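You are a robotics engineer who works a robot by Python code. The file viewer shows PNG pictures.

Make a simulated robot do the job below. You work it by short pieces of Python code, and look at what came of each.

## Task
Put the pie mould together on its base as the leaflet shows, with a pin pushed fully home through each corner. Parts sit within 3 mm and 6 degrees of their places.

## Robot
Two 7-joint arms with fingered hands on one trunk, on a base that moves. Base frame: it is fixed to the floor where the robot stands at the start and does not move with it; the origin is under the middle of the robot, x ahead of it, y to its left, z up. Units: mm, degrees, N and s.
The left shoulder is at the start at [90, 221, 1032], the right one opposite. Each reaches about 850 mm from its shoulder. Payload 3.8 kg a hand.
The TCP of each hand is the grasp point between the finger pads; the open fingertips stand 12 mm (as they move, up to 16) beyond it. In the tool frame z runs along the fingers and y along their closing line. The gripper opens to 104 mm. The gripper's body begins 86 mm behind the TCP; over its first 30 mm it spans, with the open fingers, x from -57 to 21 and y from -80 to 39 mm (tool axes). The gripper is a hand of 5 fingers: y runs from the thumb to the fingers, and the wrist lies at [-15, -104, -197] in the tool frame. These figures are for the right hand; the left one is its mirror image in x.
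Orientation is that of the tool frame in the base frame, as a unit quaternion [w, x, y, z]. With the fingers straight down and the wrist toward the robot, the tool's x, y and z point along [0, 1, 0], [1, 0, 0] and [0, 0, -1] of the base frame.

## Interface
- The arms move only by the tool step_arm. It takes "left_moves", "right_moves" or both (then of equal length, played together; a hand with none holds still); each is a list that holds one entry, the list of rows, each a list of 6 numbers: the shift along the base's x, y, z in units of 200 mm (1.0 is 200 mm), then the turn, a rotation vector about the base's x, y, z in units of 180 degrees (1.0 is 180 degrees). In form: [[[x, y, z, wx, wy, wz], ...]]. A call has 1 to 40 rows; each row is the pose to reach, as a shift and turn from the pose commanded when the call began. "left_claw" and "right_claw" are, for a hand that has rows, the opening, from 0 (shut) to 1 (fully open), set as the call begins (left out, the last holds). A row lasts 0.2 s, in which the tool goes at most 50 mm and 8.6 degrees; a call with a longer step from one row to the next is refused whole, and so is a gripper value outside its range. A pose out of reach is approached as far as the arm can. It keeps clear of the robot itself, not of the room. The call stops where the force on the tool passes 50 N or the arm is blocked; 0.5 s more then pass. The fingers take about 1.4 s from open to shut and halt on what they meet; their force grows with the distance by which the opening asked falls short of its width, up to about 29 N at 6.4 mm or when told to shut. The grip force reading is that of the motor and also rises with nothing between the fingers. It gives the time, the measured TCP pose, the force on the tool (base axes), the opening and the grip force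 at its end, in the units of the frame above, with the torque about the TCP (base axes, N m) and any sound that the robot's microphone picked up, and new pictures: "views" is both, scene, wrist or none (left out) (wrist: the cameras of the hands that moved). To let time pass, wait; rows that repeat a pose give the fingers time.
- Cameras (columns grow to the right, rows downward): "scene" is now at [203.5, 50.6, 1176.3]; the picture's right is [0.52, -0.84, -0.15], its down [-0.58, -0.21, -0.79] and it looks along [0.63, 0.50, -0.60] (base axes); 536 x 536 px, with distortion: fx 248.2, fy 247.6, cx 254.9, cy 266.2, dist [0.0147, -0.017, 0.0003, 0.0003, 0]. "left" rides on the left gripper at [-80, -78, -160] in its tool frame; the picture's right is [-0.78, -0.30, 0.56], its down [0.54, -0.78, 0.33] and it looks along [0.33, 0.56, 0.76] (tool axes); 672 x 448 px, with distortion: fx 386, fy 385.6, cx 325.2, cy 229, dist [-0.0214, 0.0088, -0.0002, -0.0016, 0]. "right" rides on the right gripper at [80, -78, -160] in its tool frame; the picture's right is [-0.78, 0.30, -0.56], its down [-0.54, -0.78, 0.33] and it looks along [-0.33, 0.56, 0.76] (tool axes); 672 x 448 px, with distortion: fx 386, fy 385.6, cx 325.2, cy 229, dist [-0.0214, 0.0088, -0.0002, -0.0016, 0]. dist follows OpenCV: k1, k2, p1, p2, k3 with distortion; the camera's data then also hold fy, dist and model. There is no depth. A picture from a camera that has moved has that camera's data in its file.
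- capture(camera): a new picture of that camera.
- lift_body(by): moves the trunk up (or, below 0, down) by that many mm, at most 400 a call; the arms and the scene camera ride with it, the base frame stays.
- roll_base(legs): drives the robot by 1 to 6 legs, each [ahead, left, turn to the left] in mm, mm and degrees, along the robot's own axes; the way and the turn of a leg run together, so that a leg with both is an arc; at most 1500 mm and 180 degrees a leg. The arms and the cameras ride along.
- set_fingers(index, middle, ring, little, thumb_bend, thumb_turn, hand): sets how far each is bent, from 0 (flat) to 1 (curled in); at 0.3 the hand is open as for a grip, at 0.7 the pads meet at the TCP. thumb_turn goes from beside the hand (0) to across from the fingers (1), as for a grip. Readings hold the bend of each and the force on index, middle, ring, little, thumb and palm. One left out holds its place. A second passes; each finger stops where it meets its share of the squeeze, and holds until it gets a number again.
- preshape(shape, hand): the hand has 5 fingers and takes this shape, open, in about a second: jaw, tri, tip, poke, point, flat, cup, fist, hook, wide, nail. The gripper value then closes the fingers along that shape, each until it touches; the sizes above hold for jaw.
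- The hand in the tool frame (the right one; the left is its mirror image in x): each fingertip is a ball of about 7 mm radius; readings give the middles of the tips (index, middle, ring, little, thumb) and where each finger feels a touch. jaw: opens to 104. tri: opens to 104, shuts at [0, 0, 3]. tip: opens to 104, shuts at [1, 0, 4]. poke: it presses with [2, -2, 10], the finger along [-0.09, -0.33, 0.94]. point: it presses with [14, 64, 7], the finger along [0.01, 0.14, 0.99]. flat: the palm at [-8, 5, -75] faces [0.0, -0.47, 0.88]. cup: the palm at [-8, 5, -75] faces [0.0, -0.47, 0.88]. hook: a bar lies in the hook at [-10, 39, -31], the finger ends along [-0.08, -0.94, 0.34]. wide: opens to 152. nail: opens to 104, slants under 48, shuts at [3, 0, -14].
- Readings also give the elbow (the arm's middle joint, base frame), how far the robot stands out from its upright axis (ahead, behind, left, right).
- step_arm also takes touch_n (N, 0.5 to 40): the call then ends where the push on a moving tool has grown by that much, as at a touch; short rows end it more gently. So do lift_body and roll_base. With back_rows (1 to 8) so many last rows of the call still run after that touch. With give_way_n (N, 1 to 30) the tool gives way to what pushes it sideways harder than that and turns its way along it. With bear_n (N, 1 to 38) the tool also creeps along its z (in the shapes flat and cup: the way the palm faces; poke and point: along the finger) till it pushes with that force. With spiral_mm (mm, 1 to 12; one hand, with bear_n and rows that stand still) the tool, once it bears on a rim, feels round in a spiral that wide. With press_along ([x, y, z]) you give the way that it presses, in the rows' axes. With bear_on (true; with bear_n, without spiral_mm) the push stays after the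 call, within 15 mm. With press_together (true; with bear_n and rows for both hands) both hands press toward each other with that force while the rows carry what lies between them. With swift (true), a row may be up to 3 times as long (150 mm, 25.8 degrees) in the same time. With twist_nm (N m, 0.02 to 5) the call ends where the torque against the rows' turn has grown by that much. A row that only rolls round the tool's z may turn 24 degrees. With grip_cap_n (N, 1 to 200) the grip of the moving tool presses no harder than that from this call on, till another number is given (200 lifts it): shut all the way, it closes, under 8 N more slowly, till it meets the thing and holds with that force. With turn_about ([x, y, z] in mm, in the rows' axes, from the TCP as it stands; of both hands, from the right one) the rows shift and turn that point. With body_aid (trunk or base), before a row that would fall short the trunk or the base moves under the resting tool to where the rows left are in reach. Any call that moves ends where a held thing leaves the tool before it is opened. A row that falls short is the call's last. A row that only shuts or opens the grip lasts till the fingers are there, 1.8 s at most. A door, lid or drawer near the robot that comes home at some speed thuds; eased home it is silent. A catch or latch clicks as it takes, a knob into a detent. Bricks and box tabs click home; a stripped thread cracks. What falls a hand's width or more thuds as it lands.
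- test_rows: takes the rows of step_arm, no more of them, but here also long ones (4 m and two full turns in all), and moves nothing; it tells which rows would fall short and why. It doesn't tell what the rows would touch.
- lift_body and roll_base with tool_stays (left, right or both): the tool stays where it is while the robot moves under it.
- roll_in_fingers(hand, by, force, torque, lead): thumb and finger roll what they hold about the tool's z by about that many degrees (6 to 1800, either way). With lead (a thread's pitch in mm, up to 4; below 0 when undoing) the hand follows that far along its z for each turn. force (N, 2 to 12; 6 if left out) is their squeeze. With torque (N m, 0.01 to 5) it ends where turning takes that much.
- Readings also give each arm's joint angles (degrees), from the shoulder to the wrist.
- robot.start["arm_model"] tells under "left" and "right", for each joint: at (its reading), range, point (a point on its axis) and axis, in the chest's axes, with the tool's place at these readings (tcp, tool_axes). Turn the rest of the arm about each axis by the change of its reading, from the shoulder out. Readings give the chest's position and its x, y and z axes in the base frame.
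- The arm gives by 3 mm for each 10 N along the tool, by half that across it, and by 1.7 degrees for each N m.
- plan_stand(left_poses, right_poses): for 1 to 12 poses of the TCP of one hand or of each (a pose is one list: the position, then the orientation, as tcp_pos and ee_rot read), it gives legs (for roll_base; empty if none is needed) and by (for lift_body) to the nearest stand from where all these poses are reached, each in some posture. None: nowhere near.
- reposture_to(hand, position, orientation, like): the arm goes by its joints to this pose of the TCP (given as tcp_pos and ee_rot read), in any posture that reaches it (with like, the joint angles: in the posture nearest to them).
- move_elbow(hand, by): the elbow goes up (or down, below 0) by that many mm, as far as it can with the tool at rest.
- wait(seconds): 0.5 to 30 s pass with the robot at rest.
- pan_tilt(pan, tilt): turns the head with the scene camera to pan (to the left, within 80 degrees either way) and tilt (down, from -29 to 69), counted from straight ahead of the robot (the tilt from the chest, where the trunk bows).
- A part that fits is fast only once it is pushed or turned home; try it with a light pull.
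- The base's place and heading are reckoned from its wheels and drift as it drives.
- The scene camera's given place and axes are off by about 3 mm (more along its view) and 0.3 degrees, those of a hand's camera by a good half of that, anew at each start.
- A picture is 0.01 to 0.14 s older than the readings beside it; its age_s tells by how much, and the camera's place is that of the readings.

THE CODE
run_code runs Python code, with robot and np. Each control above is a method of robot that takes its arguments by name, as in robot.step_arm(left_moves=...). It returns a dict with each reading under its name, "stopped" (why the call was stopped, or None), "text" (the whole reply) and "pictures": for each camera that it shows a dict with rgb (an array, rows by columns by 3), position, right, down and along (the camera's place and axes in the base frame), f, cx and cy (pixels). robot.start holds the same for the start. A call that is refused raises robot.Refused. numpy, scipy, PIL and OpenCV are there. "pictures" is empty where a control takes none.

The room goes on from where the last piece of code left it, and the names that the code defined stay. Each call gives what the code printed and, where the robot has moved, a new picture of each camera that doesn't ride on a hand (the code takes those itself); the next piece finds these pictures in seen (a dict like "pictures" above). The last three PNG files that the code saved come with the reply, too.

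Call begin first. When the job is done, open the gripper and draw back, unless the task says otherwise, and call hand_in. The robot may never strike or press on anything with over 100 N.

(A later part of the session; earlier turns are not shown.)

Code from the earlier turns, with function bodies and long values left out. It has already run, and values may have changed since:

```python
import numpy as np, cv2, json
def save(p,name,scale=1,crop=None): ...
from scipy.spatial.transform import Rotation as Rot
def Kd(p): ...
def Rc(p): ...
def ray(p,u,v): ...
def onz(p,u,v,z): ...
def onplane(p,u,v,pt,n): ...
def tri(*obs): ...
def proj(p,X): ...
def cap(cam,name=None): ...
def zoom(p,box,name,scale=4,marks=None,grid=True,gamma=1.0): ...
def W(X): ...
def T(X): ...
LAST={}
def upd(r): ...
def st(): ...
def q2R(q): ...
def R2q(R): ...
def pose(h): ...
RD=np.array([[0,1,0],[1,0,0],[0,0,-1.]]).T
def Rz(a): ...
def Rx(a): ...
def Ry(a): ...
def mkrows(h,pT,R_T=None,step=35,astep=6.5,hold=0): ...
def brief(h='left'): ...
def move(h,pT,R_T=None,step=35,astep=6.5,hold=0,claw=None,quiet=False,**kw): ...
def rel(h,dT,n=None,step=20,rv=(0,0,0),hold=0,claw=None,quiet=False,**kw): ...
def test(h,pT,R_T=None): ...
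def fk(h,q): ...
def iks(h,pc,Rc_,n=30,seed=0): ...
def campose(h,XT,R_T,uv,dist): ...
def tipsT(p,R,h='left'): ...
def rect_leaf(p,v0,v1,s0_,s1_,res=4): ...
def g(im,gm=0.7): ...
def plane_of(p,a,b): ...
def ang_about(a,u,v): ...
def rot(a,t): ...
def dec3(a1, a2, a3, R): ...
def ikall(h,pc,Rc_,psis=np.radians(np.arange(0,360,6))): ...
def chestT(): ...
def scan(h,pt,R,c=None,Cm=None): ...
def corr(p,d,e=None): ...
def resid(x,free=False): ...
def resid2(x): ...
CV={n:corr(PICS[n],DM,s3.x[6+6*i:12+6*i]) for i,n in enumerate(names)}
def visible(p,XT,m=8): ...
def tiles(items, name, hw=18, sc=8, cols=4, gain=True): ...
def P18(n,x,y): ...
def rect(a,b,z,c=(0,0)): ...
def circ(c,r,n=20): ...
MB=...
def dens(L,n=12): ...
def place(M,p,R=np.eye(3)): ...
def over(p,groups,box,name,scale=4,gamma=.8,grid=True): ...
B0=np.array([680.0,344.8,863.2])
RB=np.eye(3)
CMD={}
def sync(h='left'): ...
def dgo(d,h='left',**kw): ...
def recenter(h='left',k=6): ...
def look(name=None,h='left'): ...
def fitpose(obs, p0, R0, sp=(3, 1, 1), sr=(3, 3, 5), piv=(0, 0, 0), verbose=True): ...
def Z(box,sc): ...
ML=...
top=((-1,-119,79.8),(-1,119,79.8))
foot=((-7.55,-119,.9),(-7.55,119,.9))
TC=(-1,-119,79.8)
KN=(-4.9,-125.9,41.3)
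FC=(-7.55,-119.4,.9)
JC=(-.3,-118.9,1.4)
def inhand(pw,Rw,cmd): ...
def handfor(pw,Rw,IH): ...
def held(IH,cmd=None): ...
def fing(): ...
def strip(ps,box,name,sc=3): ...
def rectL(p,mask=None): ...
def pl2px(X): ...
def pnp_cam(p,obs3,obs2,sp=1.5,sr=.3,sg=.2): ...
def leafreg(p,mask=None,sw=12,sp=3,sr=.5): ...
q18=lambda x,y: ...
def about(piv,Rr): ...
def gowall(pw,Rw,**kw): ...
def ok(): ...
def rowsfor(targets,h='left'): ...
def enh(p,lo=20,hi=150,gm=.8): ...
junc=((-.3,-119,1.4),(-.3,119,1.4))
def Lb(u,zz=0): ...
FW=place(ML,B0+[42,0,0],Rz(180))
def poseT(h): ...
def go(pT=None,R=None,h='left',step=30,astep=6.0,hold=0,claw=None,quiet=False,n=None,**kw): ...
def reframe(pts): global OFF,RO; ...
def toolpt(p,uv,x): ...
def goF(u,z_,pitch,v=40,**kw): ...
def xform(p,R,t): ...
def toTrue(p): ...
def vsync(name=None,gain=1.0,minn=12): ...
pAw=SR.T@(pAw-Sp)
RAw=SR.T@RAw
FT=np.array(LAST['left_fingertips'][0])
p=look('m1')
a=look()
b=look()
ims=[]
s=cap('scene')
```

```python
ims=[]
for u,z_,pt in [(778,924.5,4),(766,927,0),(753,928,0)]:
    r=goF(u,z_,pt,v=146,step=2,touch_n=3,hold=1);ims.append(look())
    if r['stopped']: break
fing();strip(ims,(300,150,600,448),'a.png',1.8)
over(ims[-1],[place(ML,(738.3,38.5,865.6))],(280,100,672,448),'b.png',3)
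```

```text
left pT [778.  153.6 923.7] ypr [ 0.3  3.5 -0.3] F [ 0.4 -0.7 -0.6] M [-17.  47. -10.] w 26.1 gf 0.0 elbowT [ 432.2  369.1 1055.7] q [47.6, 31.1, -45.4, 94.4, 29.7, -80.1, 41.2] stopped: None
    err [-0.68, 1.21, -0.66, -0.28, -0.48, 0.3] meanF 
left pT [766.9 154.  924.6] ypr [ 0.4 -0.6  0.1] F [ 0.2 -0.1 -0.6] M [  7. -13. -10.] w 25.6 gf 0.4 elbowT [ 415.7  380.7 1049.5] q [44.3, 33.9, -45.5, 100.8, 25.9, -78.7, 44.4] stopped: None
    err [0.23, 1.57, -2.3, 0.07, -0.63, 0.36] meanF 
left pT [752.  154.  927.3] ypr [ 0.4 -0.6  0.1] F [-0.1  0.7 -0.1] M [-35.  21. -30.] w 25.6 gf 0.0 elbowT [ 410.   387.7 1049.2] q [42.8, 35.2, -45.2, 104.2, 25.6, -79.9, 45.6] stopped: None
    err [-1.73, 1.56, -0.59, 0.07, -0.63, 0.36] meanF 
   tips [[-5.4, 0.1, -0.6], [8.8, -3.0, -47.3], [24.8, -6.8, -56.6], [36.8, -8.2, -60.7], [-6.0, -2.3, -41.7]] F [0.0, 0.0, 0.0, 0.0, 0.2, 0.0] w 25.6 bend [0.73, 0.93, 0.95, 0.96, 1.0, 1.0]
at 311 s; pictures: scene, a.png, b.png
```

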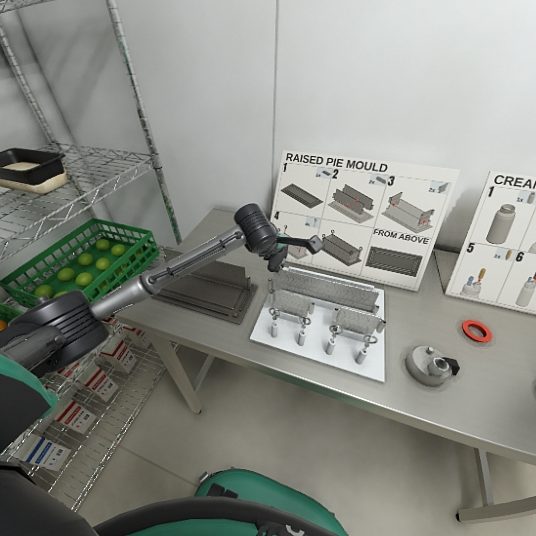

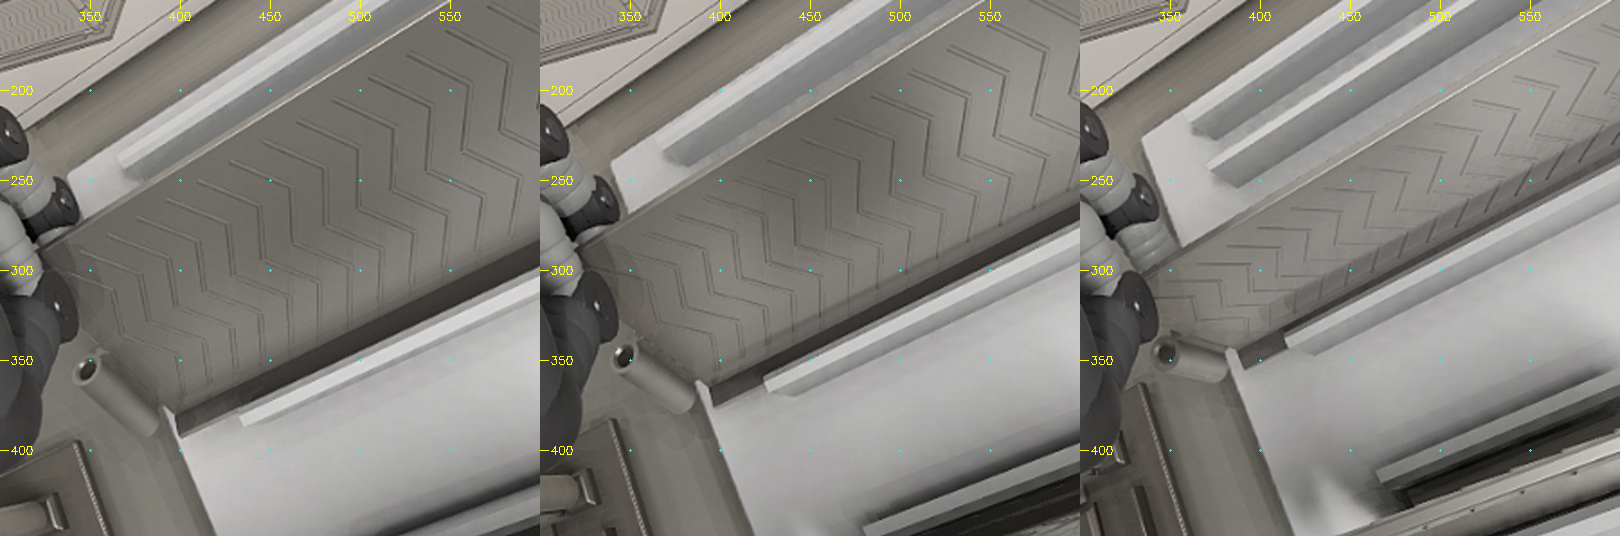

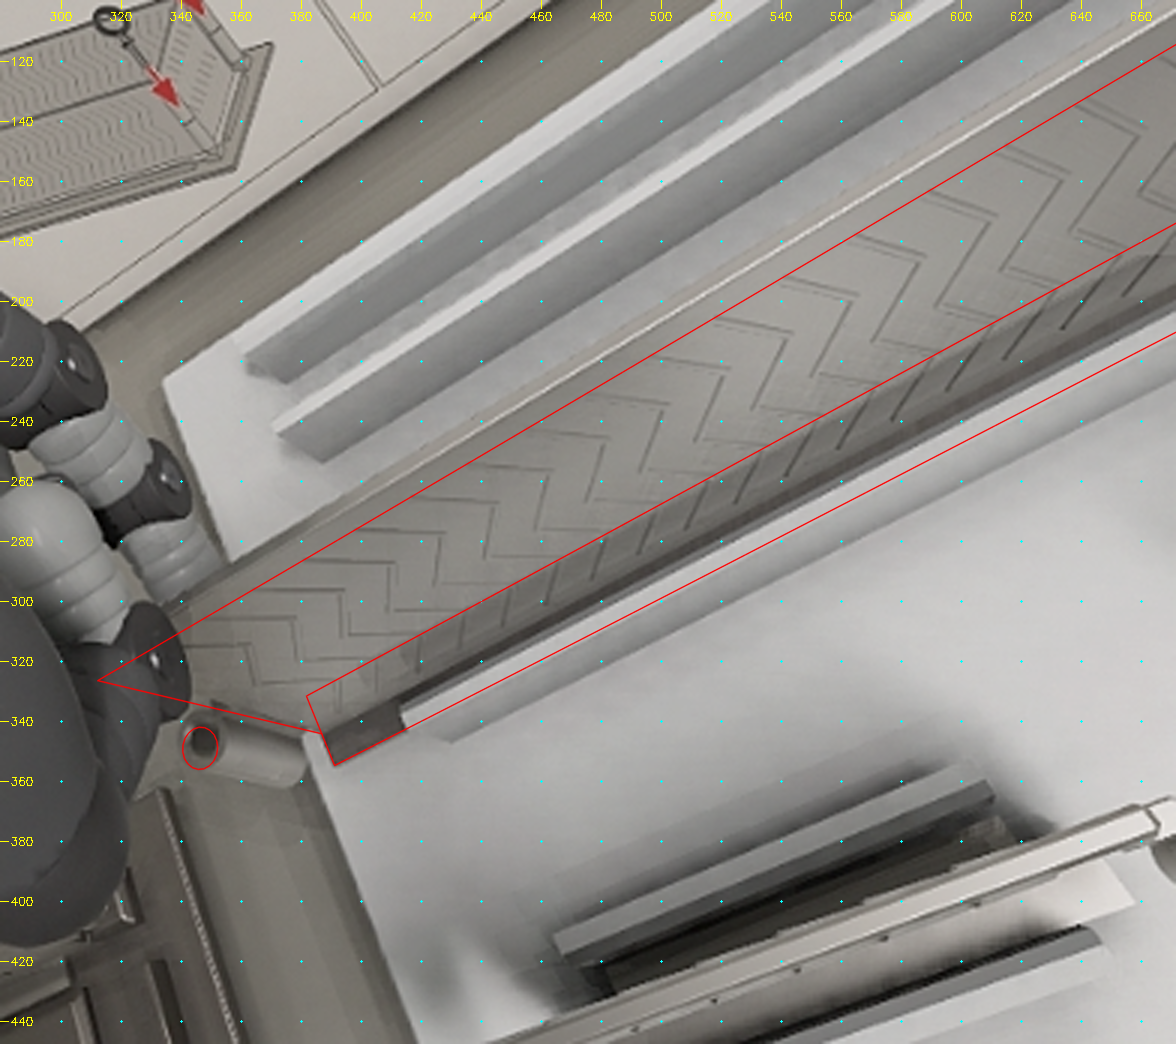

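```python
upd(robot.wait(seconds=1.5))
goF(763,930,0,v=146,step=4,quiet=True);goF(770,1000,0,v=146,step=15,quiet=True)
upd(robot.preshape(shape='jaw',hand='left'))
go((745,150,1010),RD,claw=0.26,hold=5,quiet=True);n0=vsync('n0')
go((738.3,38,1000),RD,quiet=True);n1=vsync('n1');fing()
WA=place(ML,(738.3,38.5,865.6))
over(n0,[WA],(350,200,560,400),'a.png',5);over(n1,[WA],(470,150,650,320),'b.png',6)
```

```text
leafreg n 22 rms 0.06 cam [-1.55, 0.33, -1.51, 0.16, -0.38, 0.27] tcp [-0.87, 1.15, -0.75, 0.16, -0.38, 0.27]
leafreg n 25 rms 0.08 cam [-0.8, 0.32, -1.29, -0.09, -0.27, -0.26] tcp [0.33, -0.28, -1.03, -0.09, -0.27, -0.26]
   tips [[-6.1, 19.6, 3.6], [10.6, 21.3, 4.4], [26.5, 20.9, 0.4], [42.4, 22.9, -11.6], [0.4, -21.2, 3.3]] F [0.0, 0.0, 0.0, 0.0, 0.1, 0.0] w 27.7 bend [0.6, 0.6, 0.6, 0.59, 0.6, 1.0]
at 319 s; pictures: scene, a.png, b.png
```

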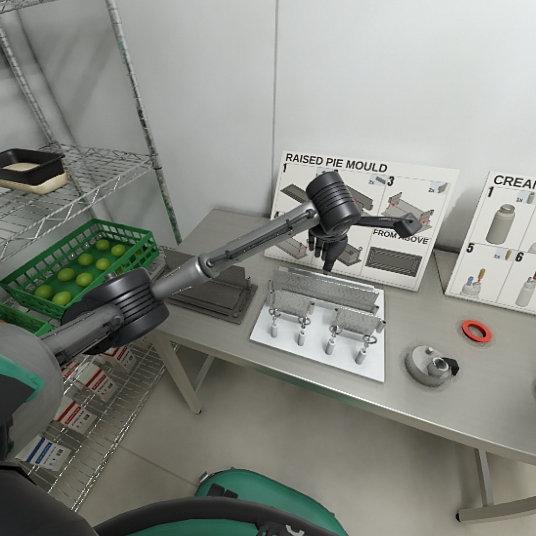

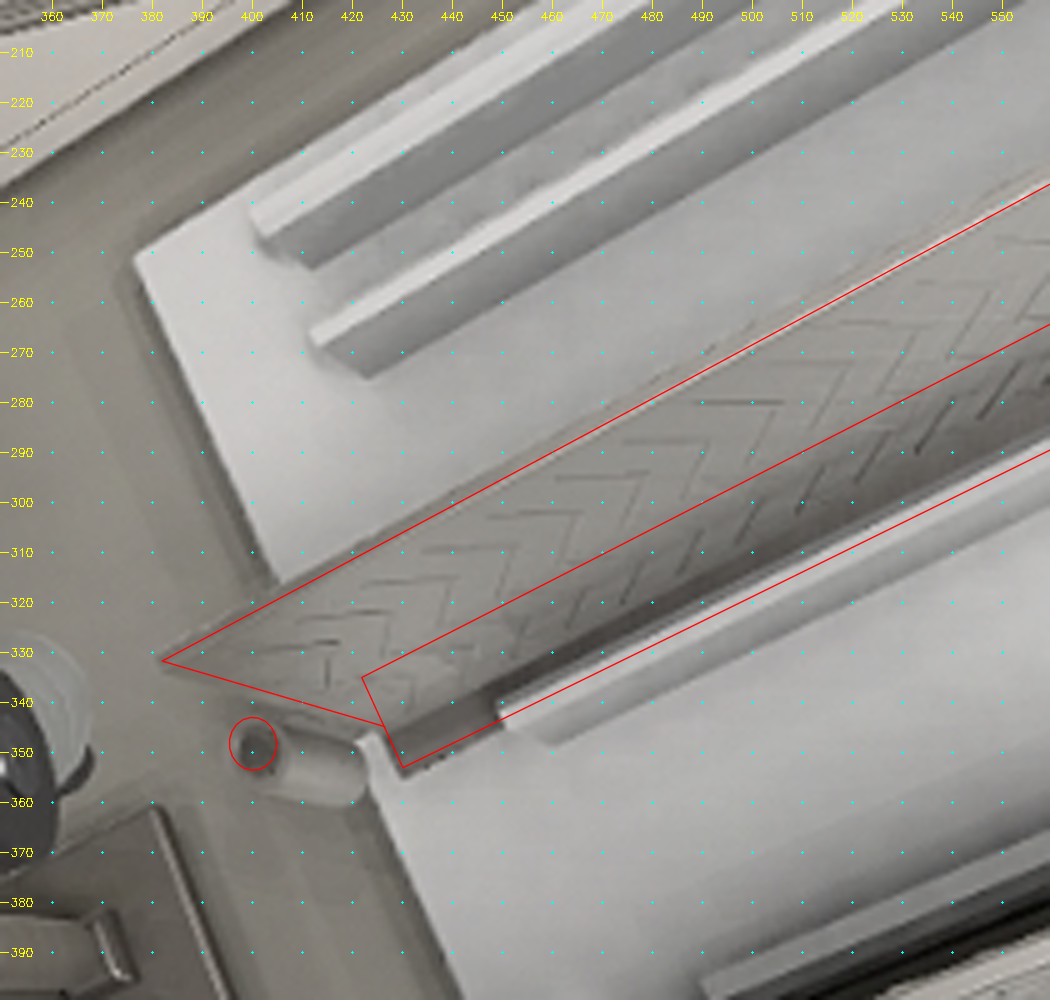

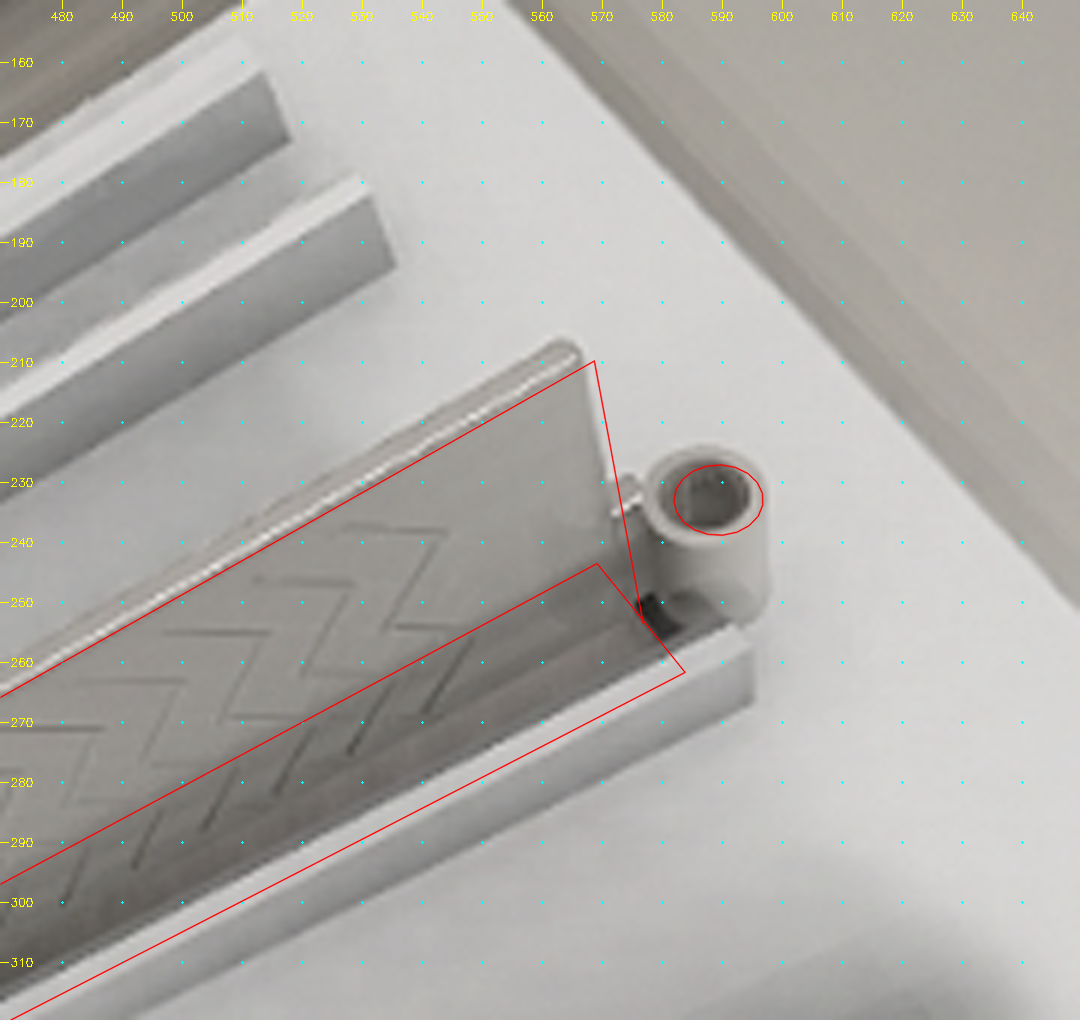

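```python
Rg=Rz(-5)@RD
go((740.2,38.5,965),Rg,quiet=True);go((740.2,38.5,922),Rg,step=7,touch_n=4)
a0=look('p0')
go(claw=0.0,hold=6,grip_cap_n=10);fing()
dgo((0,0,12),step=4,touch_n=5);fing();a1=look('p1')
dgo((0,0,18),step=4,touch_n=5);fing();a2=look('p2')
r=upd(robot.wait(seconds=5));fing();print(T(r['left_mean force']));a3=look('p3')
strip([a1,a2,a3],(300,80,640,380),'a.png',1.6)
zoom(a3,(280,70,620,400),'b.png',4,gamma=.8)
```

```text
left pT [739.9  39.2 922.1] ypr [-4.3 -0.2  0.1] F [-0.1 -0.5 -0.4] M [ 47.  17. -20.] w 27.7 gf 0.0 elbowT [ 448.7  320.  1042.9] q [48.9, 21.9, -55.4, 98.9, 20.8, -83.2, 50.7] stopped: None
    err [-0.32, 0.66, 0.1, 0.04, -0.22, 0.71] meanF 
left pT [739.6  38.8 922.4] ypr [-4.5 -0.2  0.1] F [-0.1  0.  -0.2] M [-16.  15. -50.] w 0.9 gf 10.0 elbowT [ 448.7  320.  1042.9] q [48.8, 21.9, -55.4, 99.0, 20.8, -83.2, 50.6] stopped: None
    err [-0.63, 0.33, 0.4, 0.04, -0.22, 0.55] meanF [ 0.1 -0.1  0. ]
   tips [[-4.3, 4.9, 3.3], [11.5, 3.8, 3.0], [26.9, 1.3, 1.7], [42.6, 1.5, -12.6], [-0.4, -9.1, 2.3]] F [4.4, 1.5, 2.4, 0.0, 8.0, 0.0] w 0.9 bend [0.7, 0.71, 0.71, 0.72, 0.68, 1.0]
left pT [740.5  38.1 934.4] ypr [-4.5 -0.2  0.1] F [-0.6 -0.  -1. ] M [  4. -22. -50.] w 0.1 gf 10.1 elbowT [ 448.7  322.7 1047.6] q [49.7, 21.7, -54.7, 99.6, 21.5, -84.8, 50.2] stopped: None
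    err [0.32, -0.37, 0.4, 0.04, -0.22, 0.55] meanF 
   tips [[-6.4, 4.9, 3.8], [11.5, 4.4, 4.0], [26.9, 1.3, 1.7], [42.6, 1.5, -12.6], [-0.5, -8.5, 3.6]] F [4.4, 0.9, 2.5, 0.1, 7.7, 0.0] w 0.1 bend [0.7, 0.71, 0.71, 0.72, 0.68, 1.0]
left pT [740.9  39.4 954.8] ypr [-4.3 -0.2  0.1] F [ 0.1  0.7 -1.7] M [ -5. -51. -40.] w 0.1 gf 10.2 elbowT [ 453.8  320.1 1053.6] q [51.1, 21.4, -53.6, 100.6, 22.7, -87.1, 49.7] stopped: None
    err [0.71, 0.87, 2.8, 0.04, -0.22, 0.71] meanF 
   tips [[-6.8, 6.5, 4.3], [10.9, 4.5, 3.2], [27.3, 0.9, 0.3], [42.6, 1.5, -12.6], [-1.9, -9.2, 2.4]] F [5.5, 0.6, 1.4, 0.1, 7.6, 0.1] w 0.1 bend [0.7, 0.71, 0.71, 0.72, 0.69, 1.0]
   tips [[-7.2, 5.6, 3.9], [10.9, 4.5, 3.2], [26.7, 1.7, -0.4], [42.6, 1.5, -12.6], [-0.1, -7.6, 1.5]] F [5.5, 0.9, 1.3, 0.0, 7.7, 0.0] w 0.1 bend [0.7, 0.71, 0.71, 0.72, 0.69, 1.0]
[-0.1  0.  -1.7]
at 333 s; pictures: scene, a.png, b.png
```

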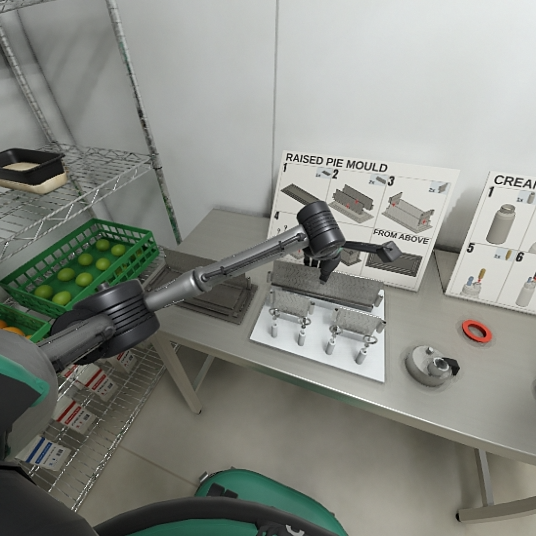

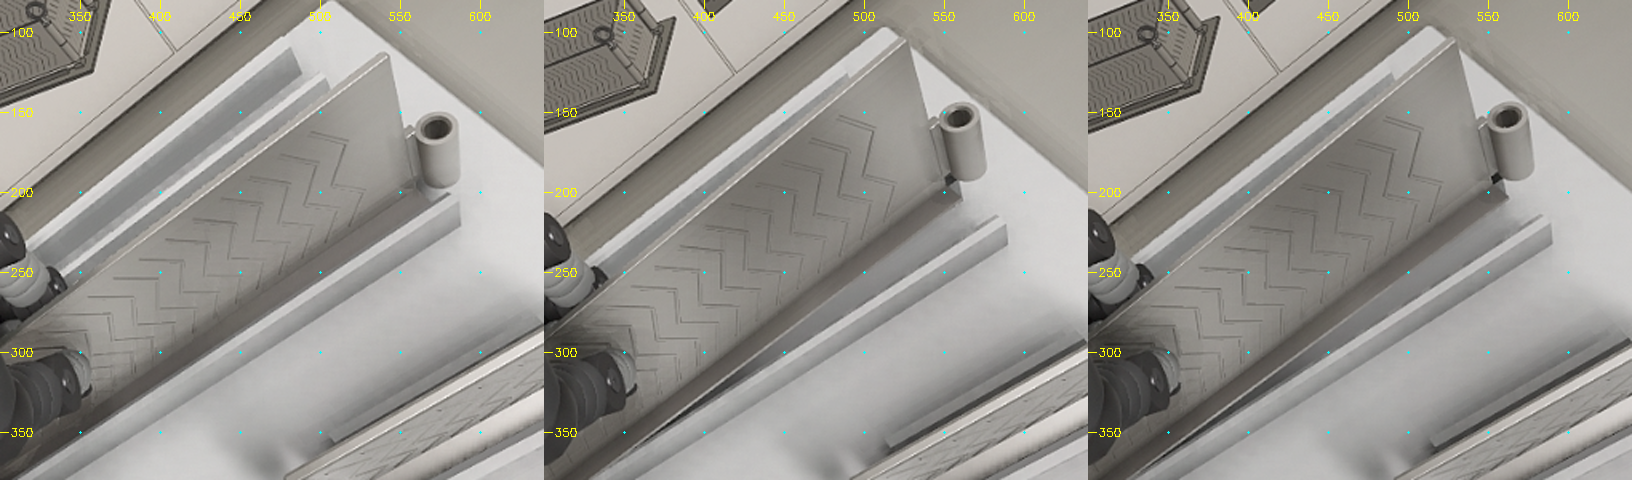

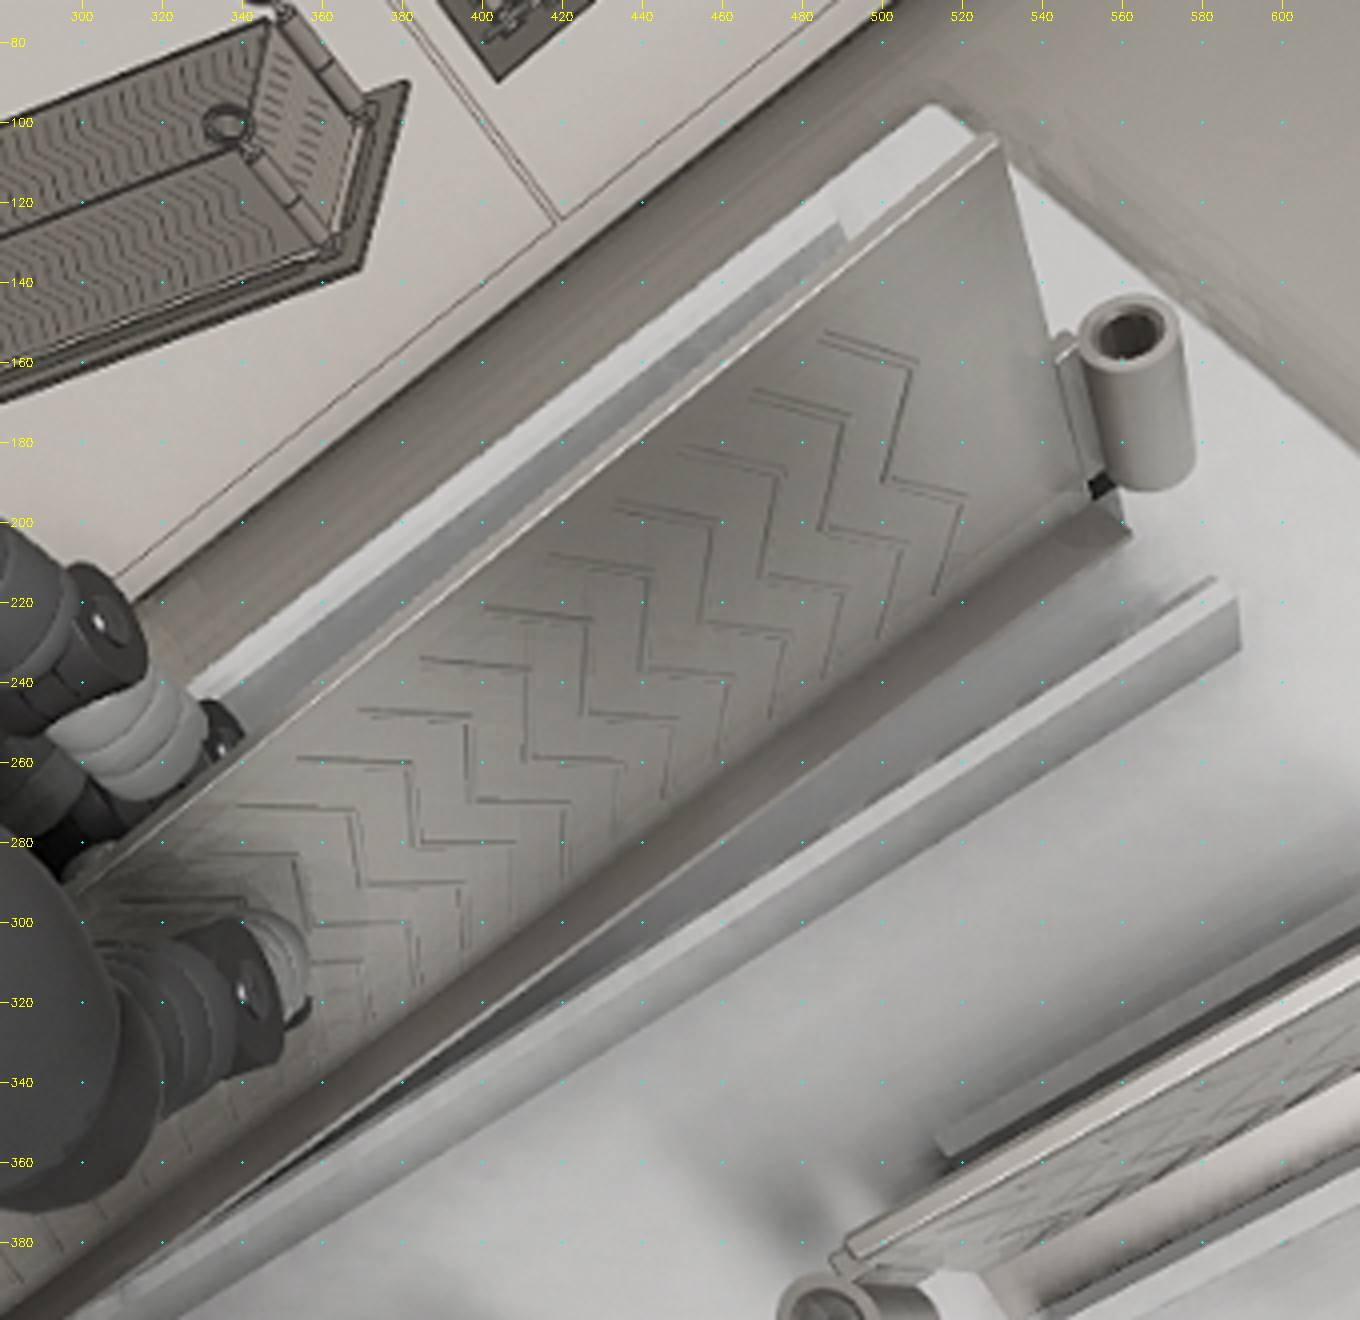

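```python
z=Z((280,70),4);p=a3
ob=[(p,'p',TC,z(997,143)),(p,'p',KN,z(1129,332)),(p,'p',FC,z(1132,535)),(p,'p',JC,z(1093,502),.8),(p,'l',top,z(640,419)),(p,'l',top,z(300,697)),(p,'l',foot,z(560,945)),(p,'l',foot,z(200,1224))]
pw,Rw=fitpose(ob,CMD['left'][0]+[-2,0,-56.5],Rz(2),sp=(.8,.8,.8),sr=(2,5,6),piv=(0,0,57));print(pw,Rot.from_matrix(Rw).as_euler('ZYX',degrees=True))
IH=inhand(pw,Rw,p['cmd'])
gowall((735,39,965),np.eye(3),step=10);fing();assert ok()
gowall((680,345,965),np.eye(3),step=12);fing();assert ok()
gowall((638,345,965),np.eye(3),step=8,quiet=True)
gowall((638,345,885),np.eye(3),step=8,hold=2,touch_n=4);fing()
p=look('p4');over(enh(p,15,170),[place(ML,*held(IH)),place(MB,B0,RB),FW],(280,50,672,420),'a.png',3.5)
```

```text
dx [1.42, -0.45, 0.65, 1.64, 3.84, 1.06] sd [0.4, 0.3, 0.64, 0.2, 0.22, 0.14] res [-1.9, -2.6, -0.6, -2.5, 0.3, 1.8, -1.4, 0.9, 3.2, 1.8, 4.4, -4.7]
[735.8  39.6 896.3] [3.1 3.8 1.8]
left pT [ 733.7   40.3 1023.1] ypr [-7.7 -3.6 -1.3] F [ 0.4  0.5 -1.2] M [-15. -16. -10.] w 0.1 gf 9.8 elbowT [ 465.9  327.8 1067.1] q [54.5, 22.5, -49.3, 107.0, 26.7, -91.2, 46.7] stopped: None
    err [-1.96, 0.94, 2.23, 0.05, 0.37, 0.26] meanF 
   tips [[-7.2, 5.6, 3.9], [10.9, 4.5, 3.2], [26.7, 1.7, -0.4], [42.6, 1.5, -12.6], [-0.1, -7.6, 1.5]] F [5.6, 1.0, 1.3, 0.0, 7.8, 0.0] w 0.1 bend [0.7, 0.71, 0.71, 0.72, 0.69, 1.0]
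left pT [ 679.7  346.4 1021.8] ypr [-7.8 -3.6 -1.3] F [-0.8 -0.8 -2. ] M [ 13. -25.  20.] w 0.4 gf 9.3 elbowT [ 270.7  523.4 1202.1] q [13.8, 83.5, -10.5, 119.8, 67.8, -55.4, 28.0] stopped: None
    err [-1.01, 1.03, 0.88, 0.05, 0.37, 0.18] meanF 
   tips [[-5.1, 4.6, 4.1], [10.9, 4.5, 3.2], [26.7, 1.7, -0.4], [42.6, 1.5, -12.6], [-1.0, -8.8, 3.3]] F [6.6, 1.0, 1.0, 0.0, 8.5, 0.0] w 0.4 bend [0.71, 0.71, 0.71, 0.72, 0.69, 1.0]
left pT [638.6 345.5 941.8] ypr [-7.8 -3.5 -1.2] F [-0.2  0.7 -1.3] M [ 19.  -6. -10.] w 0.3 gf 9.6 elbowT [ 260.   524.1 1256.7] q [11.1, 97.1, -29.2, 125.1, 54.2, -33.8, 45.9] stopped: None
    err [-0.03, 0.11, 0.91, 0.15, 0.43, 0.18] meanF [-0.1 -0.1 -1.7]
   tips [[-7.2, 5.2, 3.5], [10.9, 4.5, 3.2], [26.7, 1.7, -0.4], [42.6, 1.5, -12.6], [-1.0, -8.8, 3.3]] F [6.1, 0.9, 1.3, 0.0, 8.4, 0.0] w 0.3 bend [0.71, 0.71, 0.71, 0.72, 0.68, 1.0]
at 346 s; pictures: scene, a.png
```

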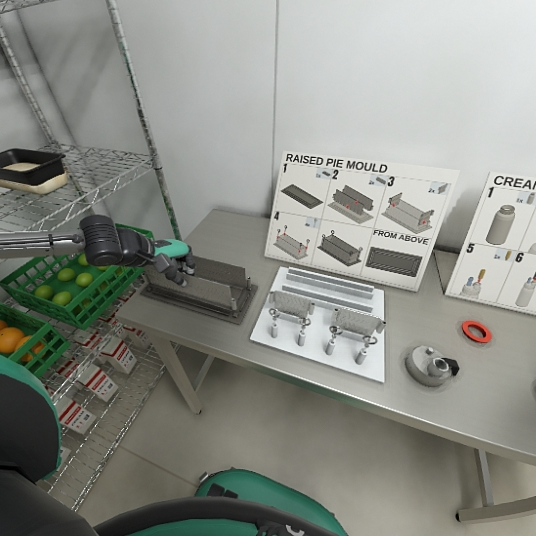

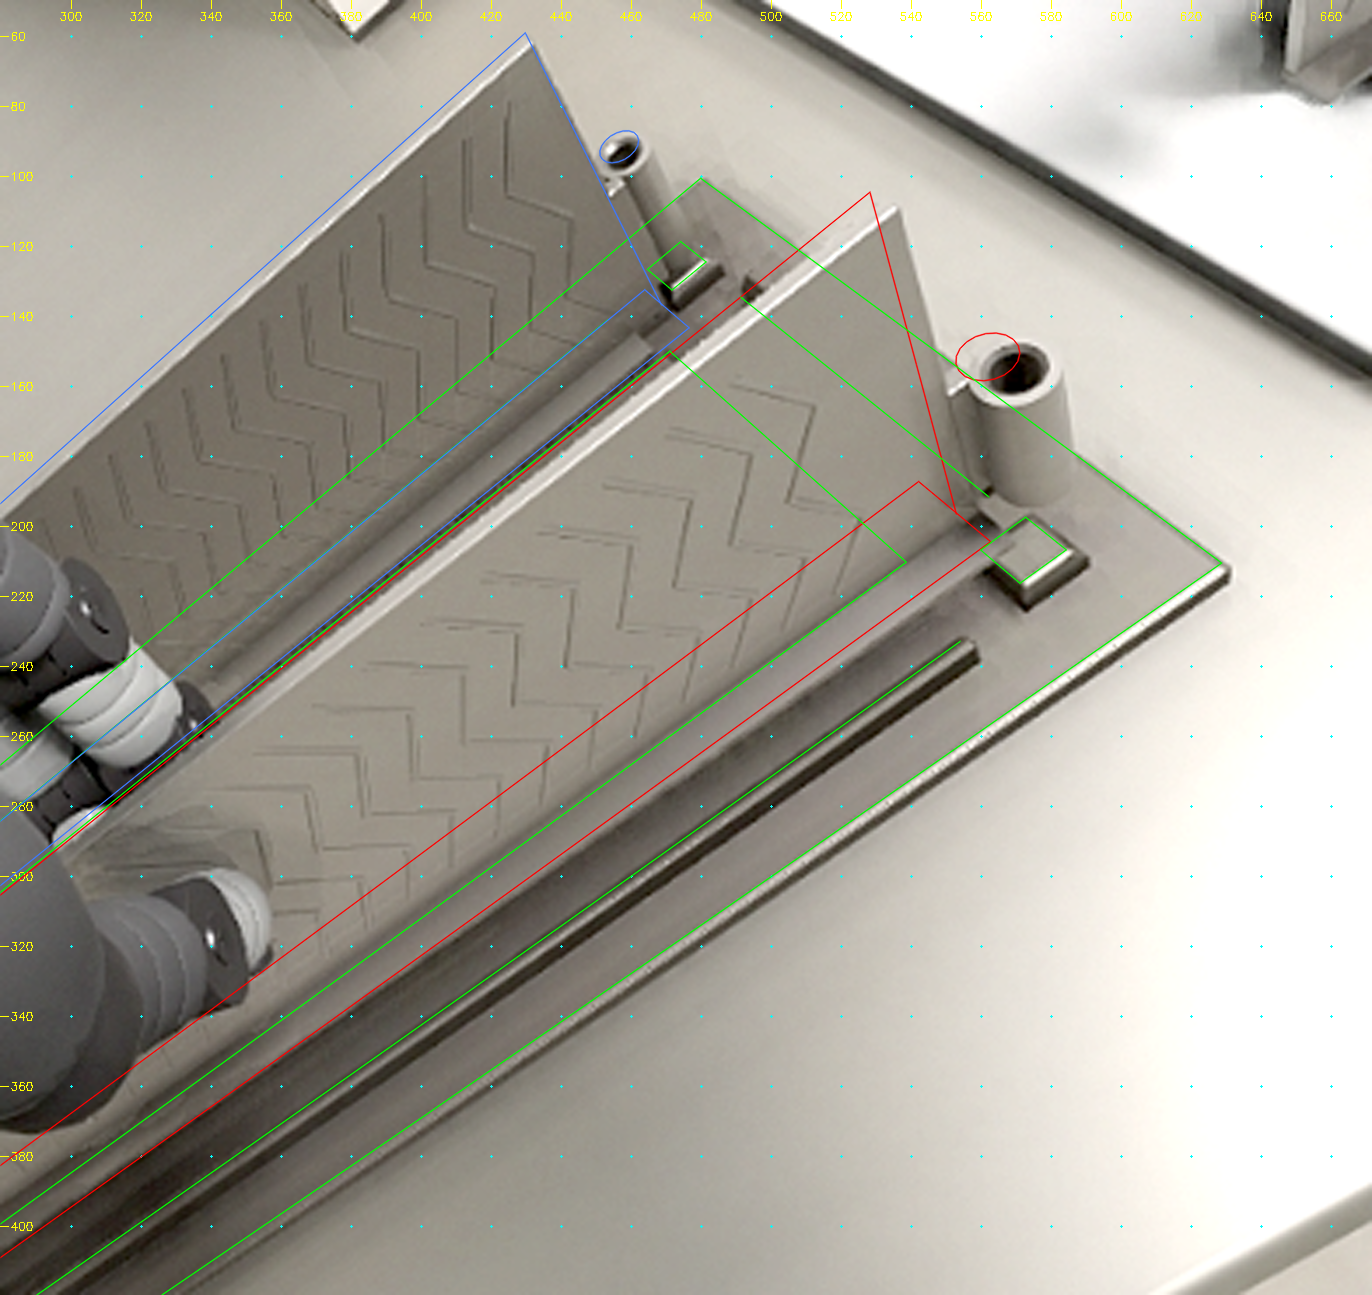

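```python
upd(robot.wait(seconds=1));p=look('p5');pe=enh(p,15,190)
zoom(pe,(440,80,650,260),'a.png',6.5)
zoom(pe,(280,240,480,440),'b.png',6)
```

```text
at 347 s; pictures: scene, a.png, b.png
```

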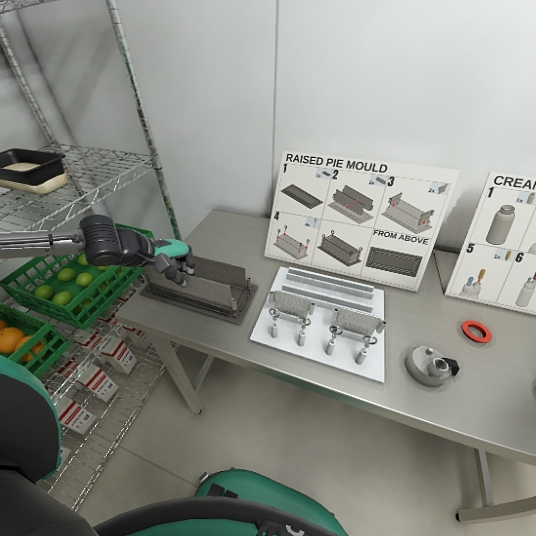

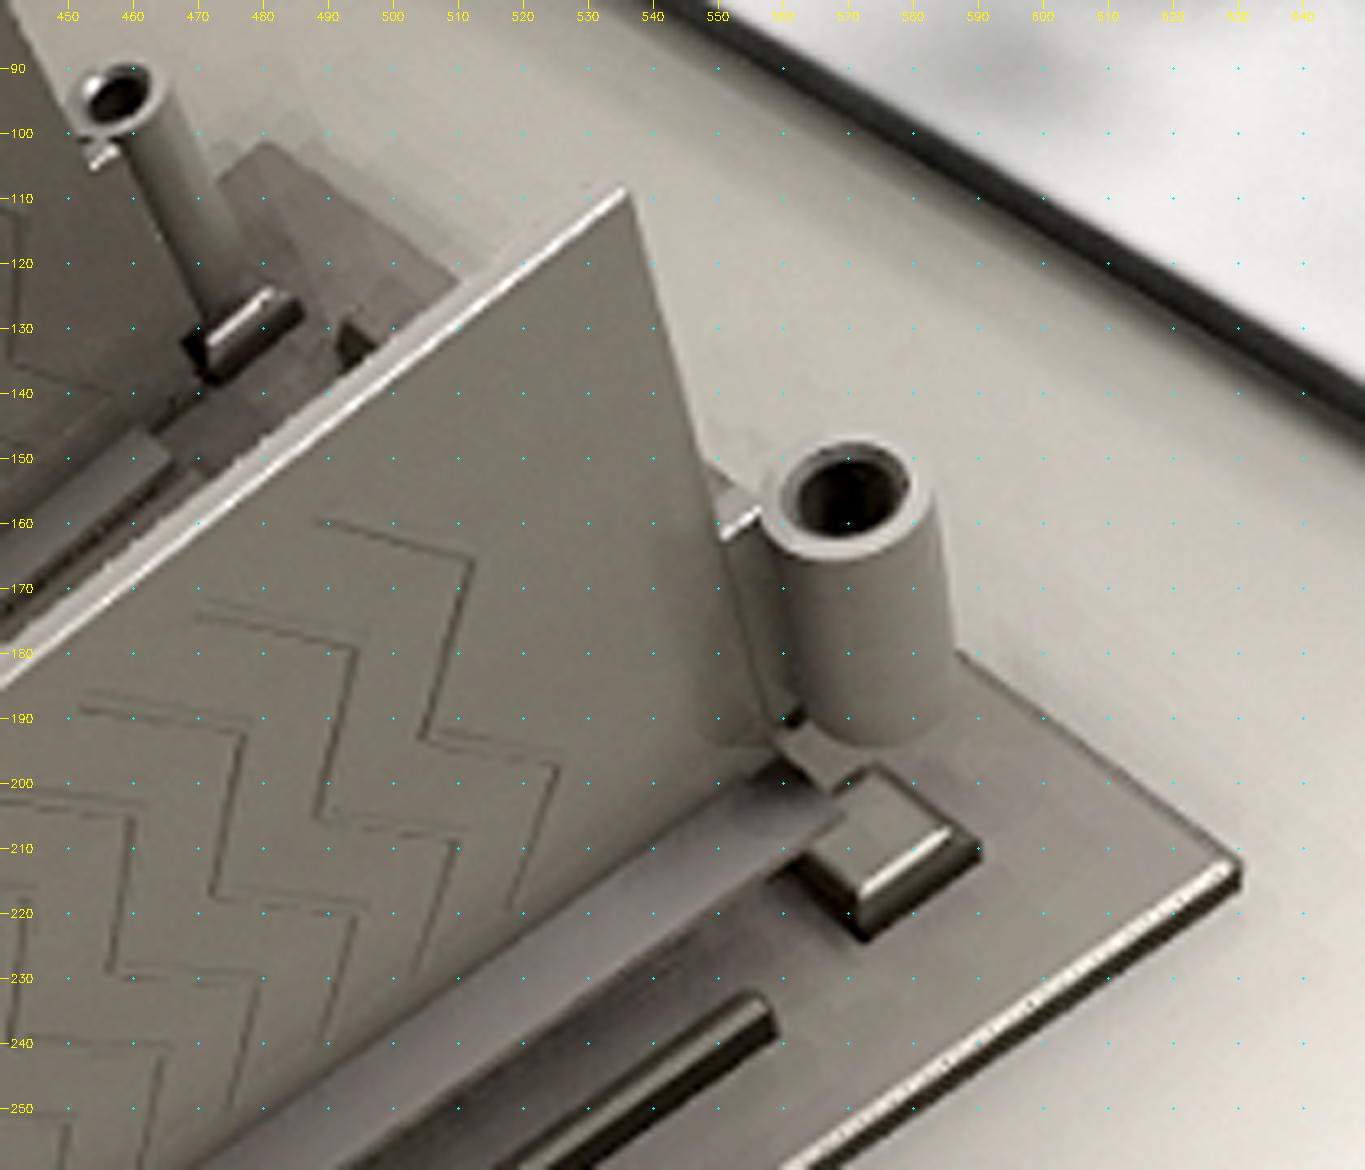

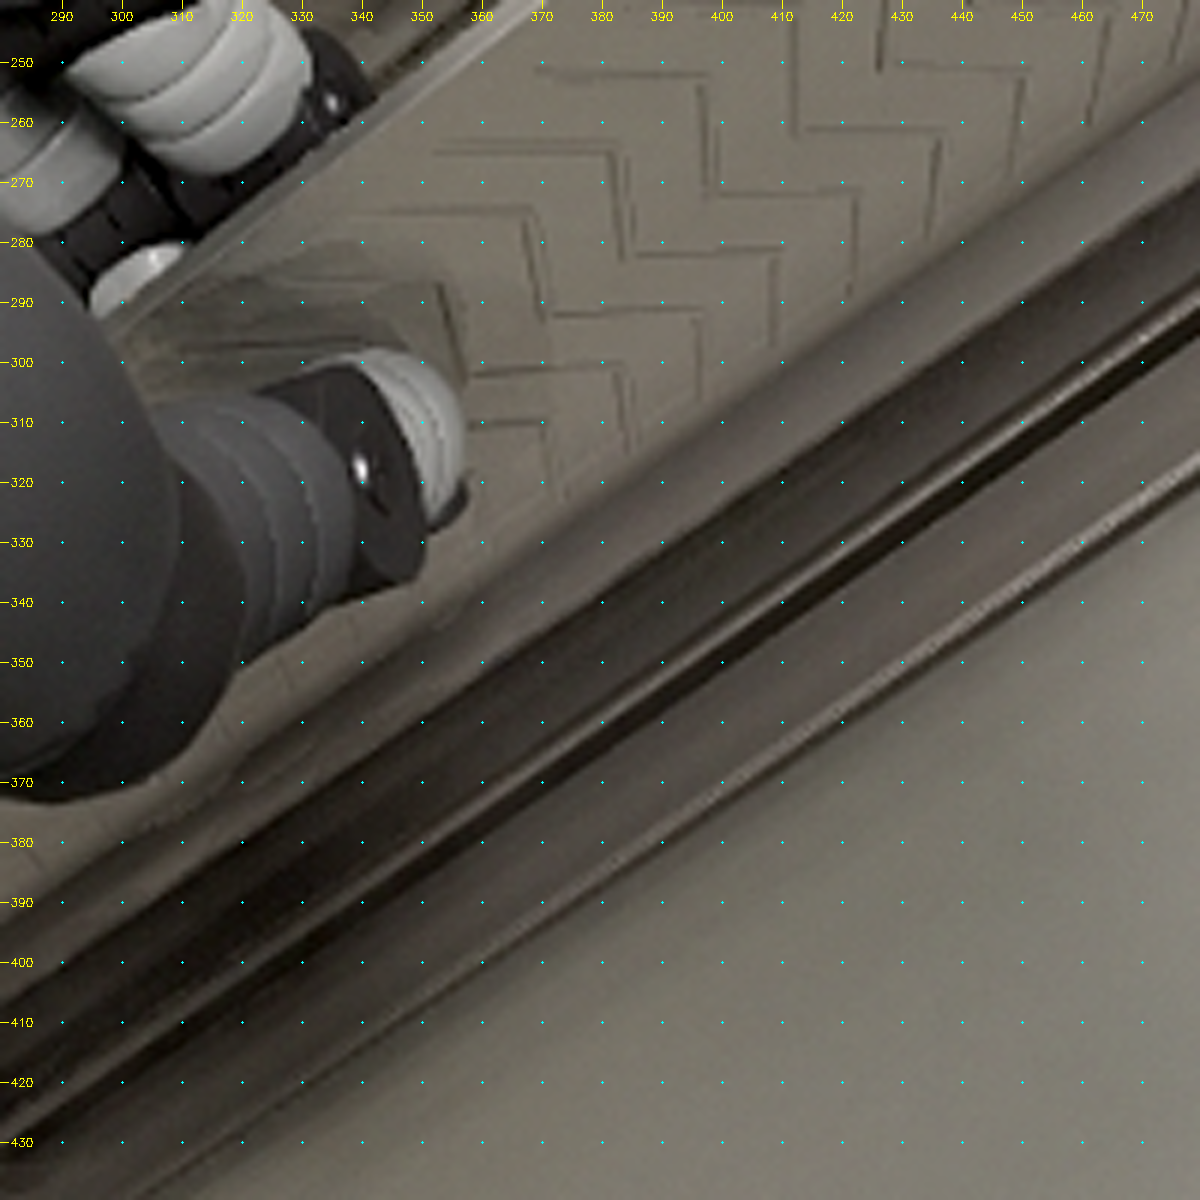

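```python
za=Z((440,80),6.5);zb=Z((280,240),6)
obB=[(p,'p',(-64,-144,-.3),za(1232,865),.6),(p,'p',(64.2,-144.2,0),za(266,143),.8),(p,'p',(-52,-120,0),za(866,942),.6),(p,'p',(-52,-132,0),za(983,855),.6),(p,'p',(-50.2,-121.8,4.7),za(862,893),.6),(p,'p',(-50.2,-130.2,4.7),za(950,832),.6),(p,'p',(-41.8,-130.2,4.7),za(874,767),.6),
(p,'p',(40,-120,0),za(217,388),.6),(p,'p',(40,-132,0),za(305,312),.6),(p,'l',Lb(-64,-.3),zb(1195,458)),(p,'l',Lb(-64,-.3),zb(600,878)),(p,'l',Lb(-64,-.3),za(795,1165)),(p,'p',(46.7,-126,41.3),za(118,95),.6)]
Bp,BR=fitpose(obB,B0,RB,sp=(3,3,1.5),sr=(.25,.25,.6));print(Bp,Rot.from_matrix(BR).as_euler('ZYX',degrees=True))
ob=[(p,'p',TC,za(627,190)),(p,'p',KN,za(844,489)),(p,'p',JC,za(785,755),.8),(p,'l',top,za(5,683)),(p,'l',top,zb(520,17)),(p,'l',top,zb(130,330),.7),(p,'l',foot,za(340,1168)),(p,'l',foot,za(790,858)),(p,'l',foot,zb(1195,182)),(p,'l',foot,zb(10,1008)),(p,'l',junc,za(195,1168),1)]
pw0,Rw0=held(IH,p['cmd'])
pw,Rw=fitpose(ob,pw0+[-1,0,0],Rw0,sp=(.8,.6,.6),sr=(1.5,2,2),piv=(0,0,57));print(pw,Rot.from_matrix(Rw).as_euler('ZYX',degrees=True))
IH=inhand(pw,Rw,p['cmd']);print('IH',IH[0],IH[0]+IH[1]@[0,0,57])
print('wall in base',BR.T@(pw-Bp),Rot.from_matrix(BR.T@Rw).as_euler('ZYX',degrees=True))
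gowall(Bp+BR@[-42,0,8.5],BR,step=4,hold=3,touch_n=3);fing()
p=look('p6');over(enh(p,15,190),[place(ML,*held(IH)),place(MB,Bp,BR)],(280,70,660,430),'b.png',3.5)
```

```text
dx [-0.9, -0.14, -0.96, -0.02, -0.21, 0.23] sd [0.31, 0.21, 0.75, 0.21, 0.21, 0.11] res [-0.1, -2.0, -0.5, -0.3, -0.4, 0.2, 0.7, 0.1, 0.0, 0.2, -0.5, -0.0, -0.5, 1.1, 0.7, 1.3, 1.2, 1.9, 1.4, -0.9, -0.3, -0.8, -2.5]
[679.1 344.7 862.2] [ 0.2 -0.2 -0. ]
dx [-0.93, -0.01, -0.57, -1.4, -1.3, -1.46] sd [0.34, 0.27, 0.5, 0.24, 0.18, 0.14] res [-0.5, -0.5, 0.7, -0.9, -2.3, 1.2, -0.5, 1.2, -0.3, 1.9, -0.1, -0.7, -1.1, 0.8]
[637.3 343.6 884.5] [-1.4 -1.3 -1.4]
IH [-0.7 -5.  56.2] [-0.8 -2.5 -0.7]
wall in base [-41.7  -0.9  22.4] [-1.7 -1.1 -1.4]
left pT [639.7 344.6 927.6] ypr [-6. -3. -0.] F [-0.5  0.6 -2.6] M [-10.   3.  10.] w 0.3 gf 10.1 elbowT [ 260.5  526.9 1235.6] q [10.7, 93.1, -29.1, 124.7, 49.3, -38.2, 48.0] stopped: None
    err [0.29, -0.37, 0.59, -0.03, -0.25, 0.38] meanF [ 0.1  0.  -1.8]
   tips [[-7.2, 5.2, 3.5], [10.9, 4.5, 3.2], [26.7, 1.7, -0.4], [42.6, 1.5, -12.6], [-1.0, -8.8, 3.3]] F [6.0, 0.8, 1.3, 0.0, 8.0, 0.0] w 0.3 bend [0.71, 0.71, 0.71, 0.72, 0.68, 1.0]
at 349 s; pictures: scene, b.png
```

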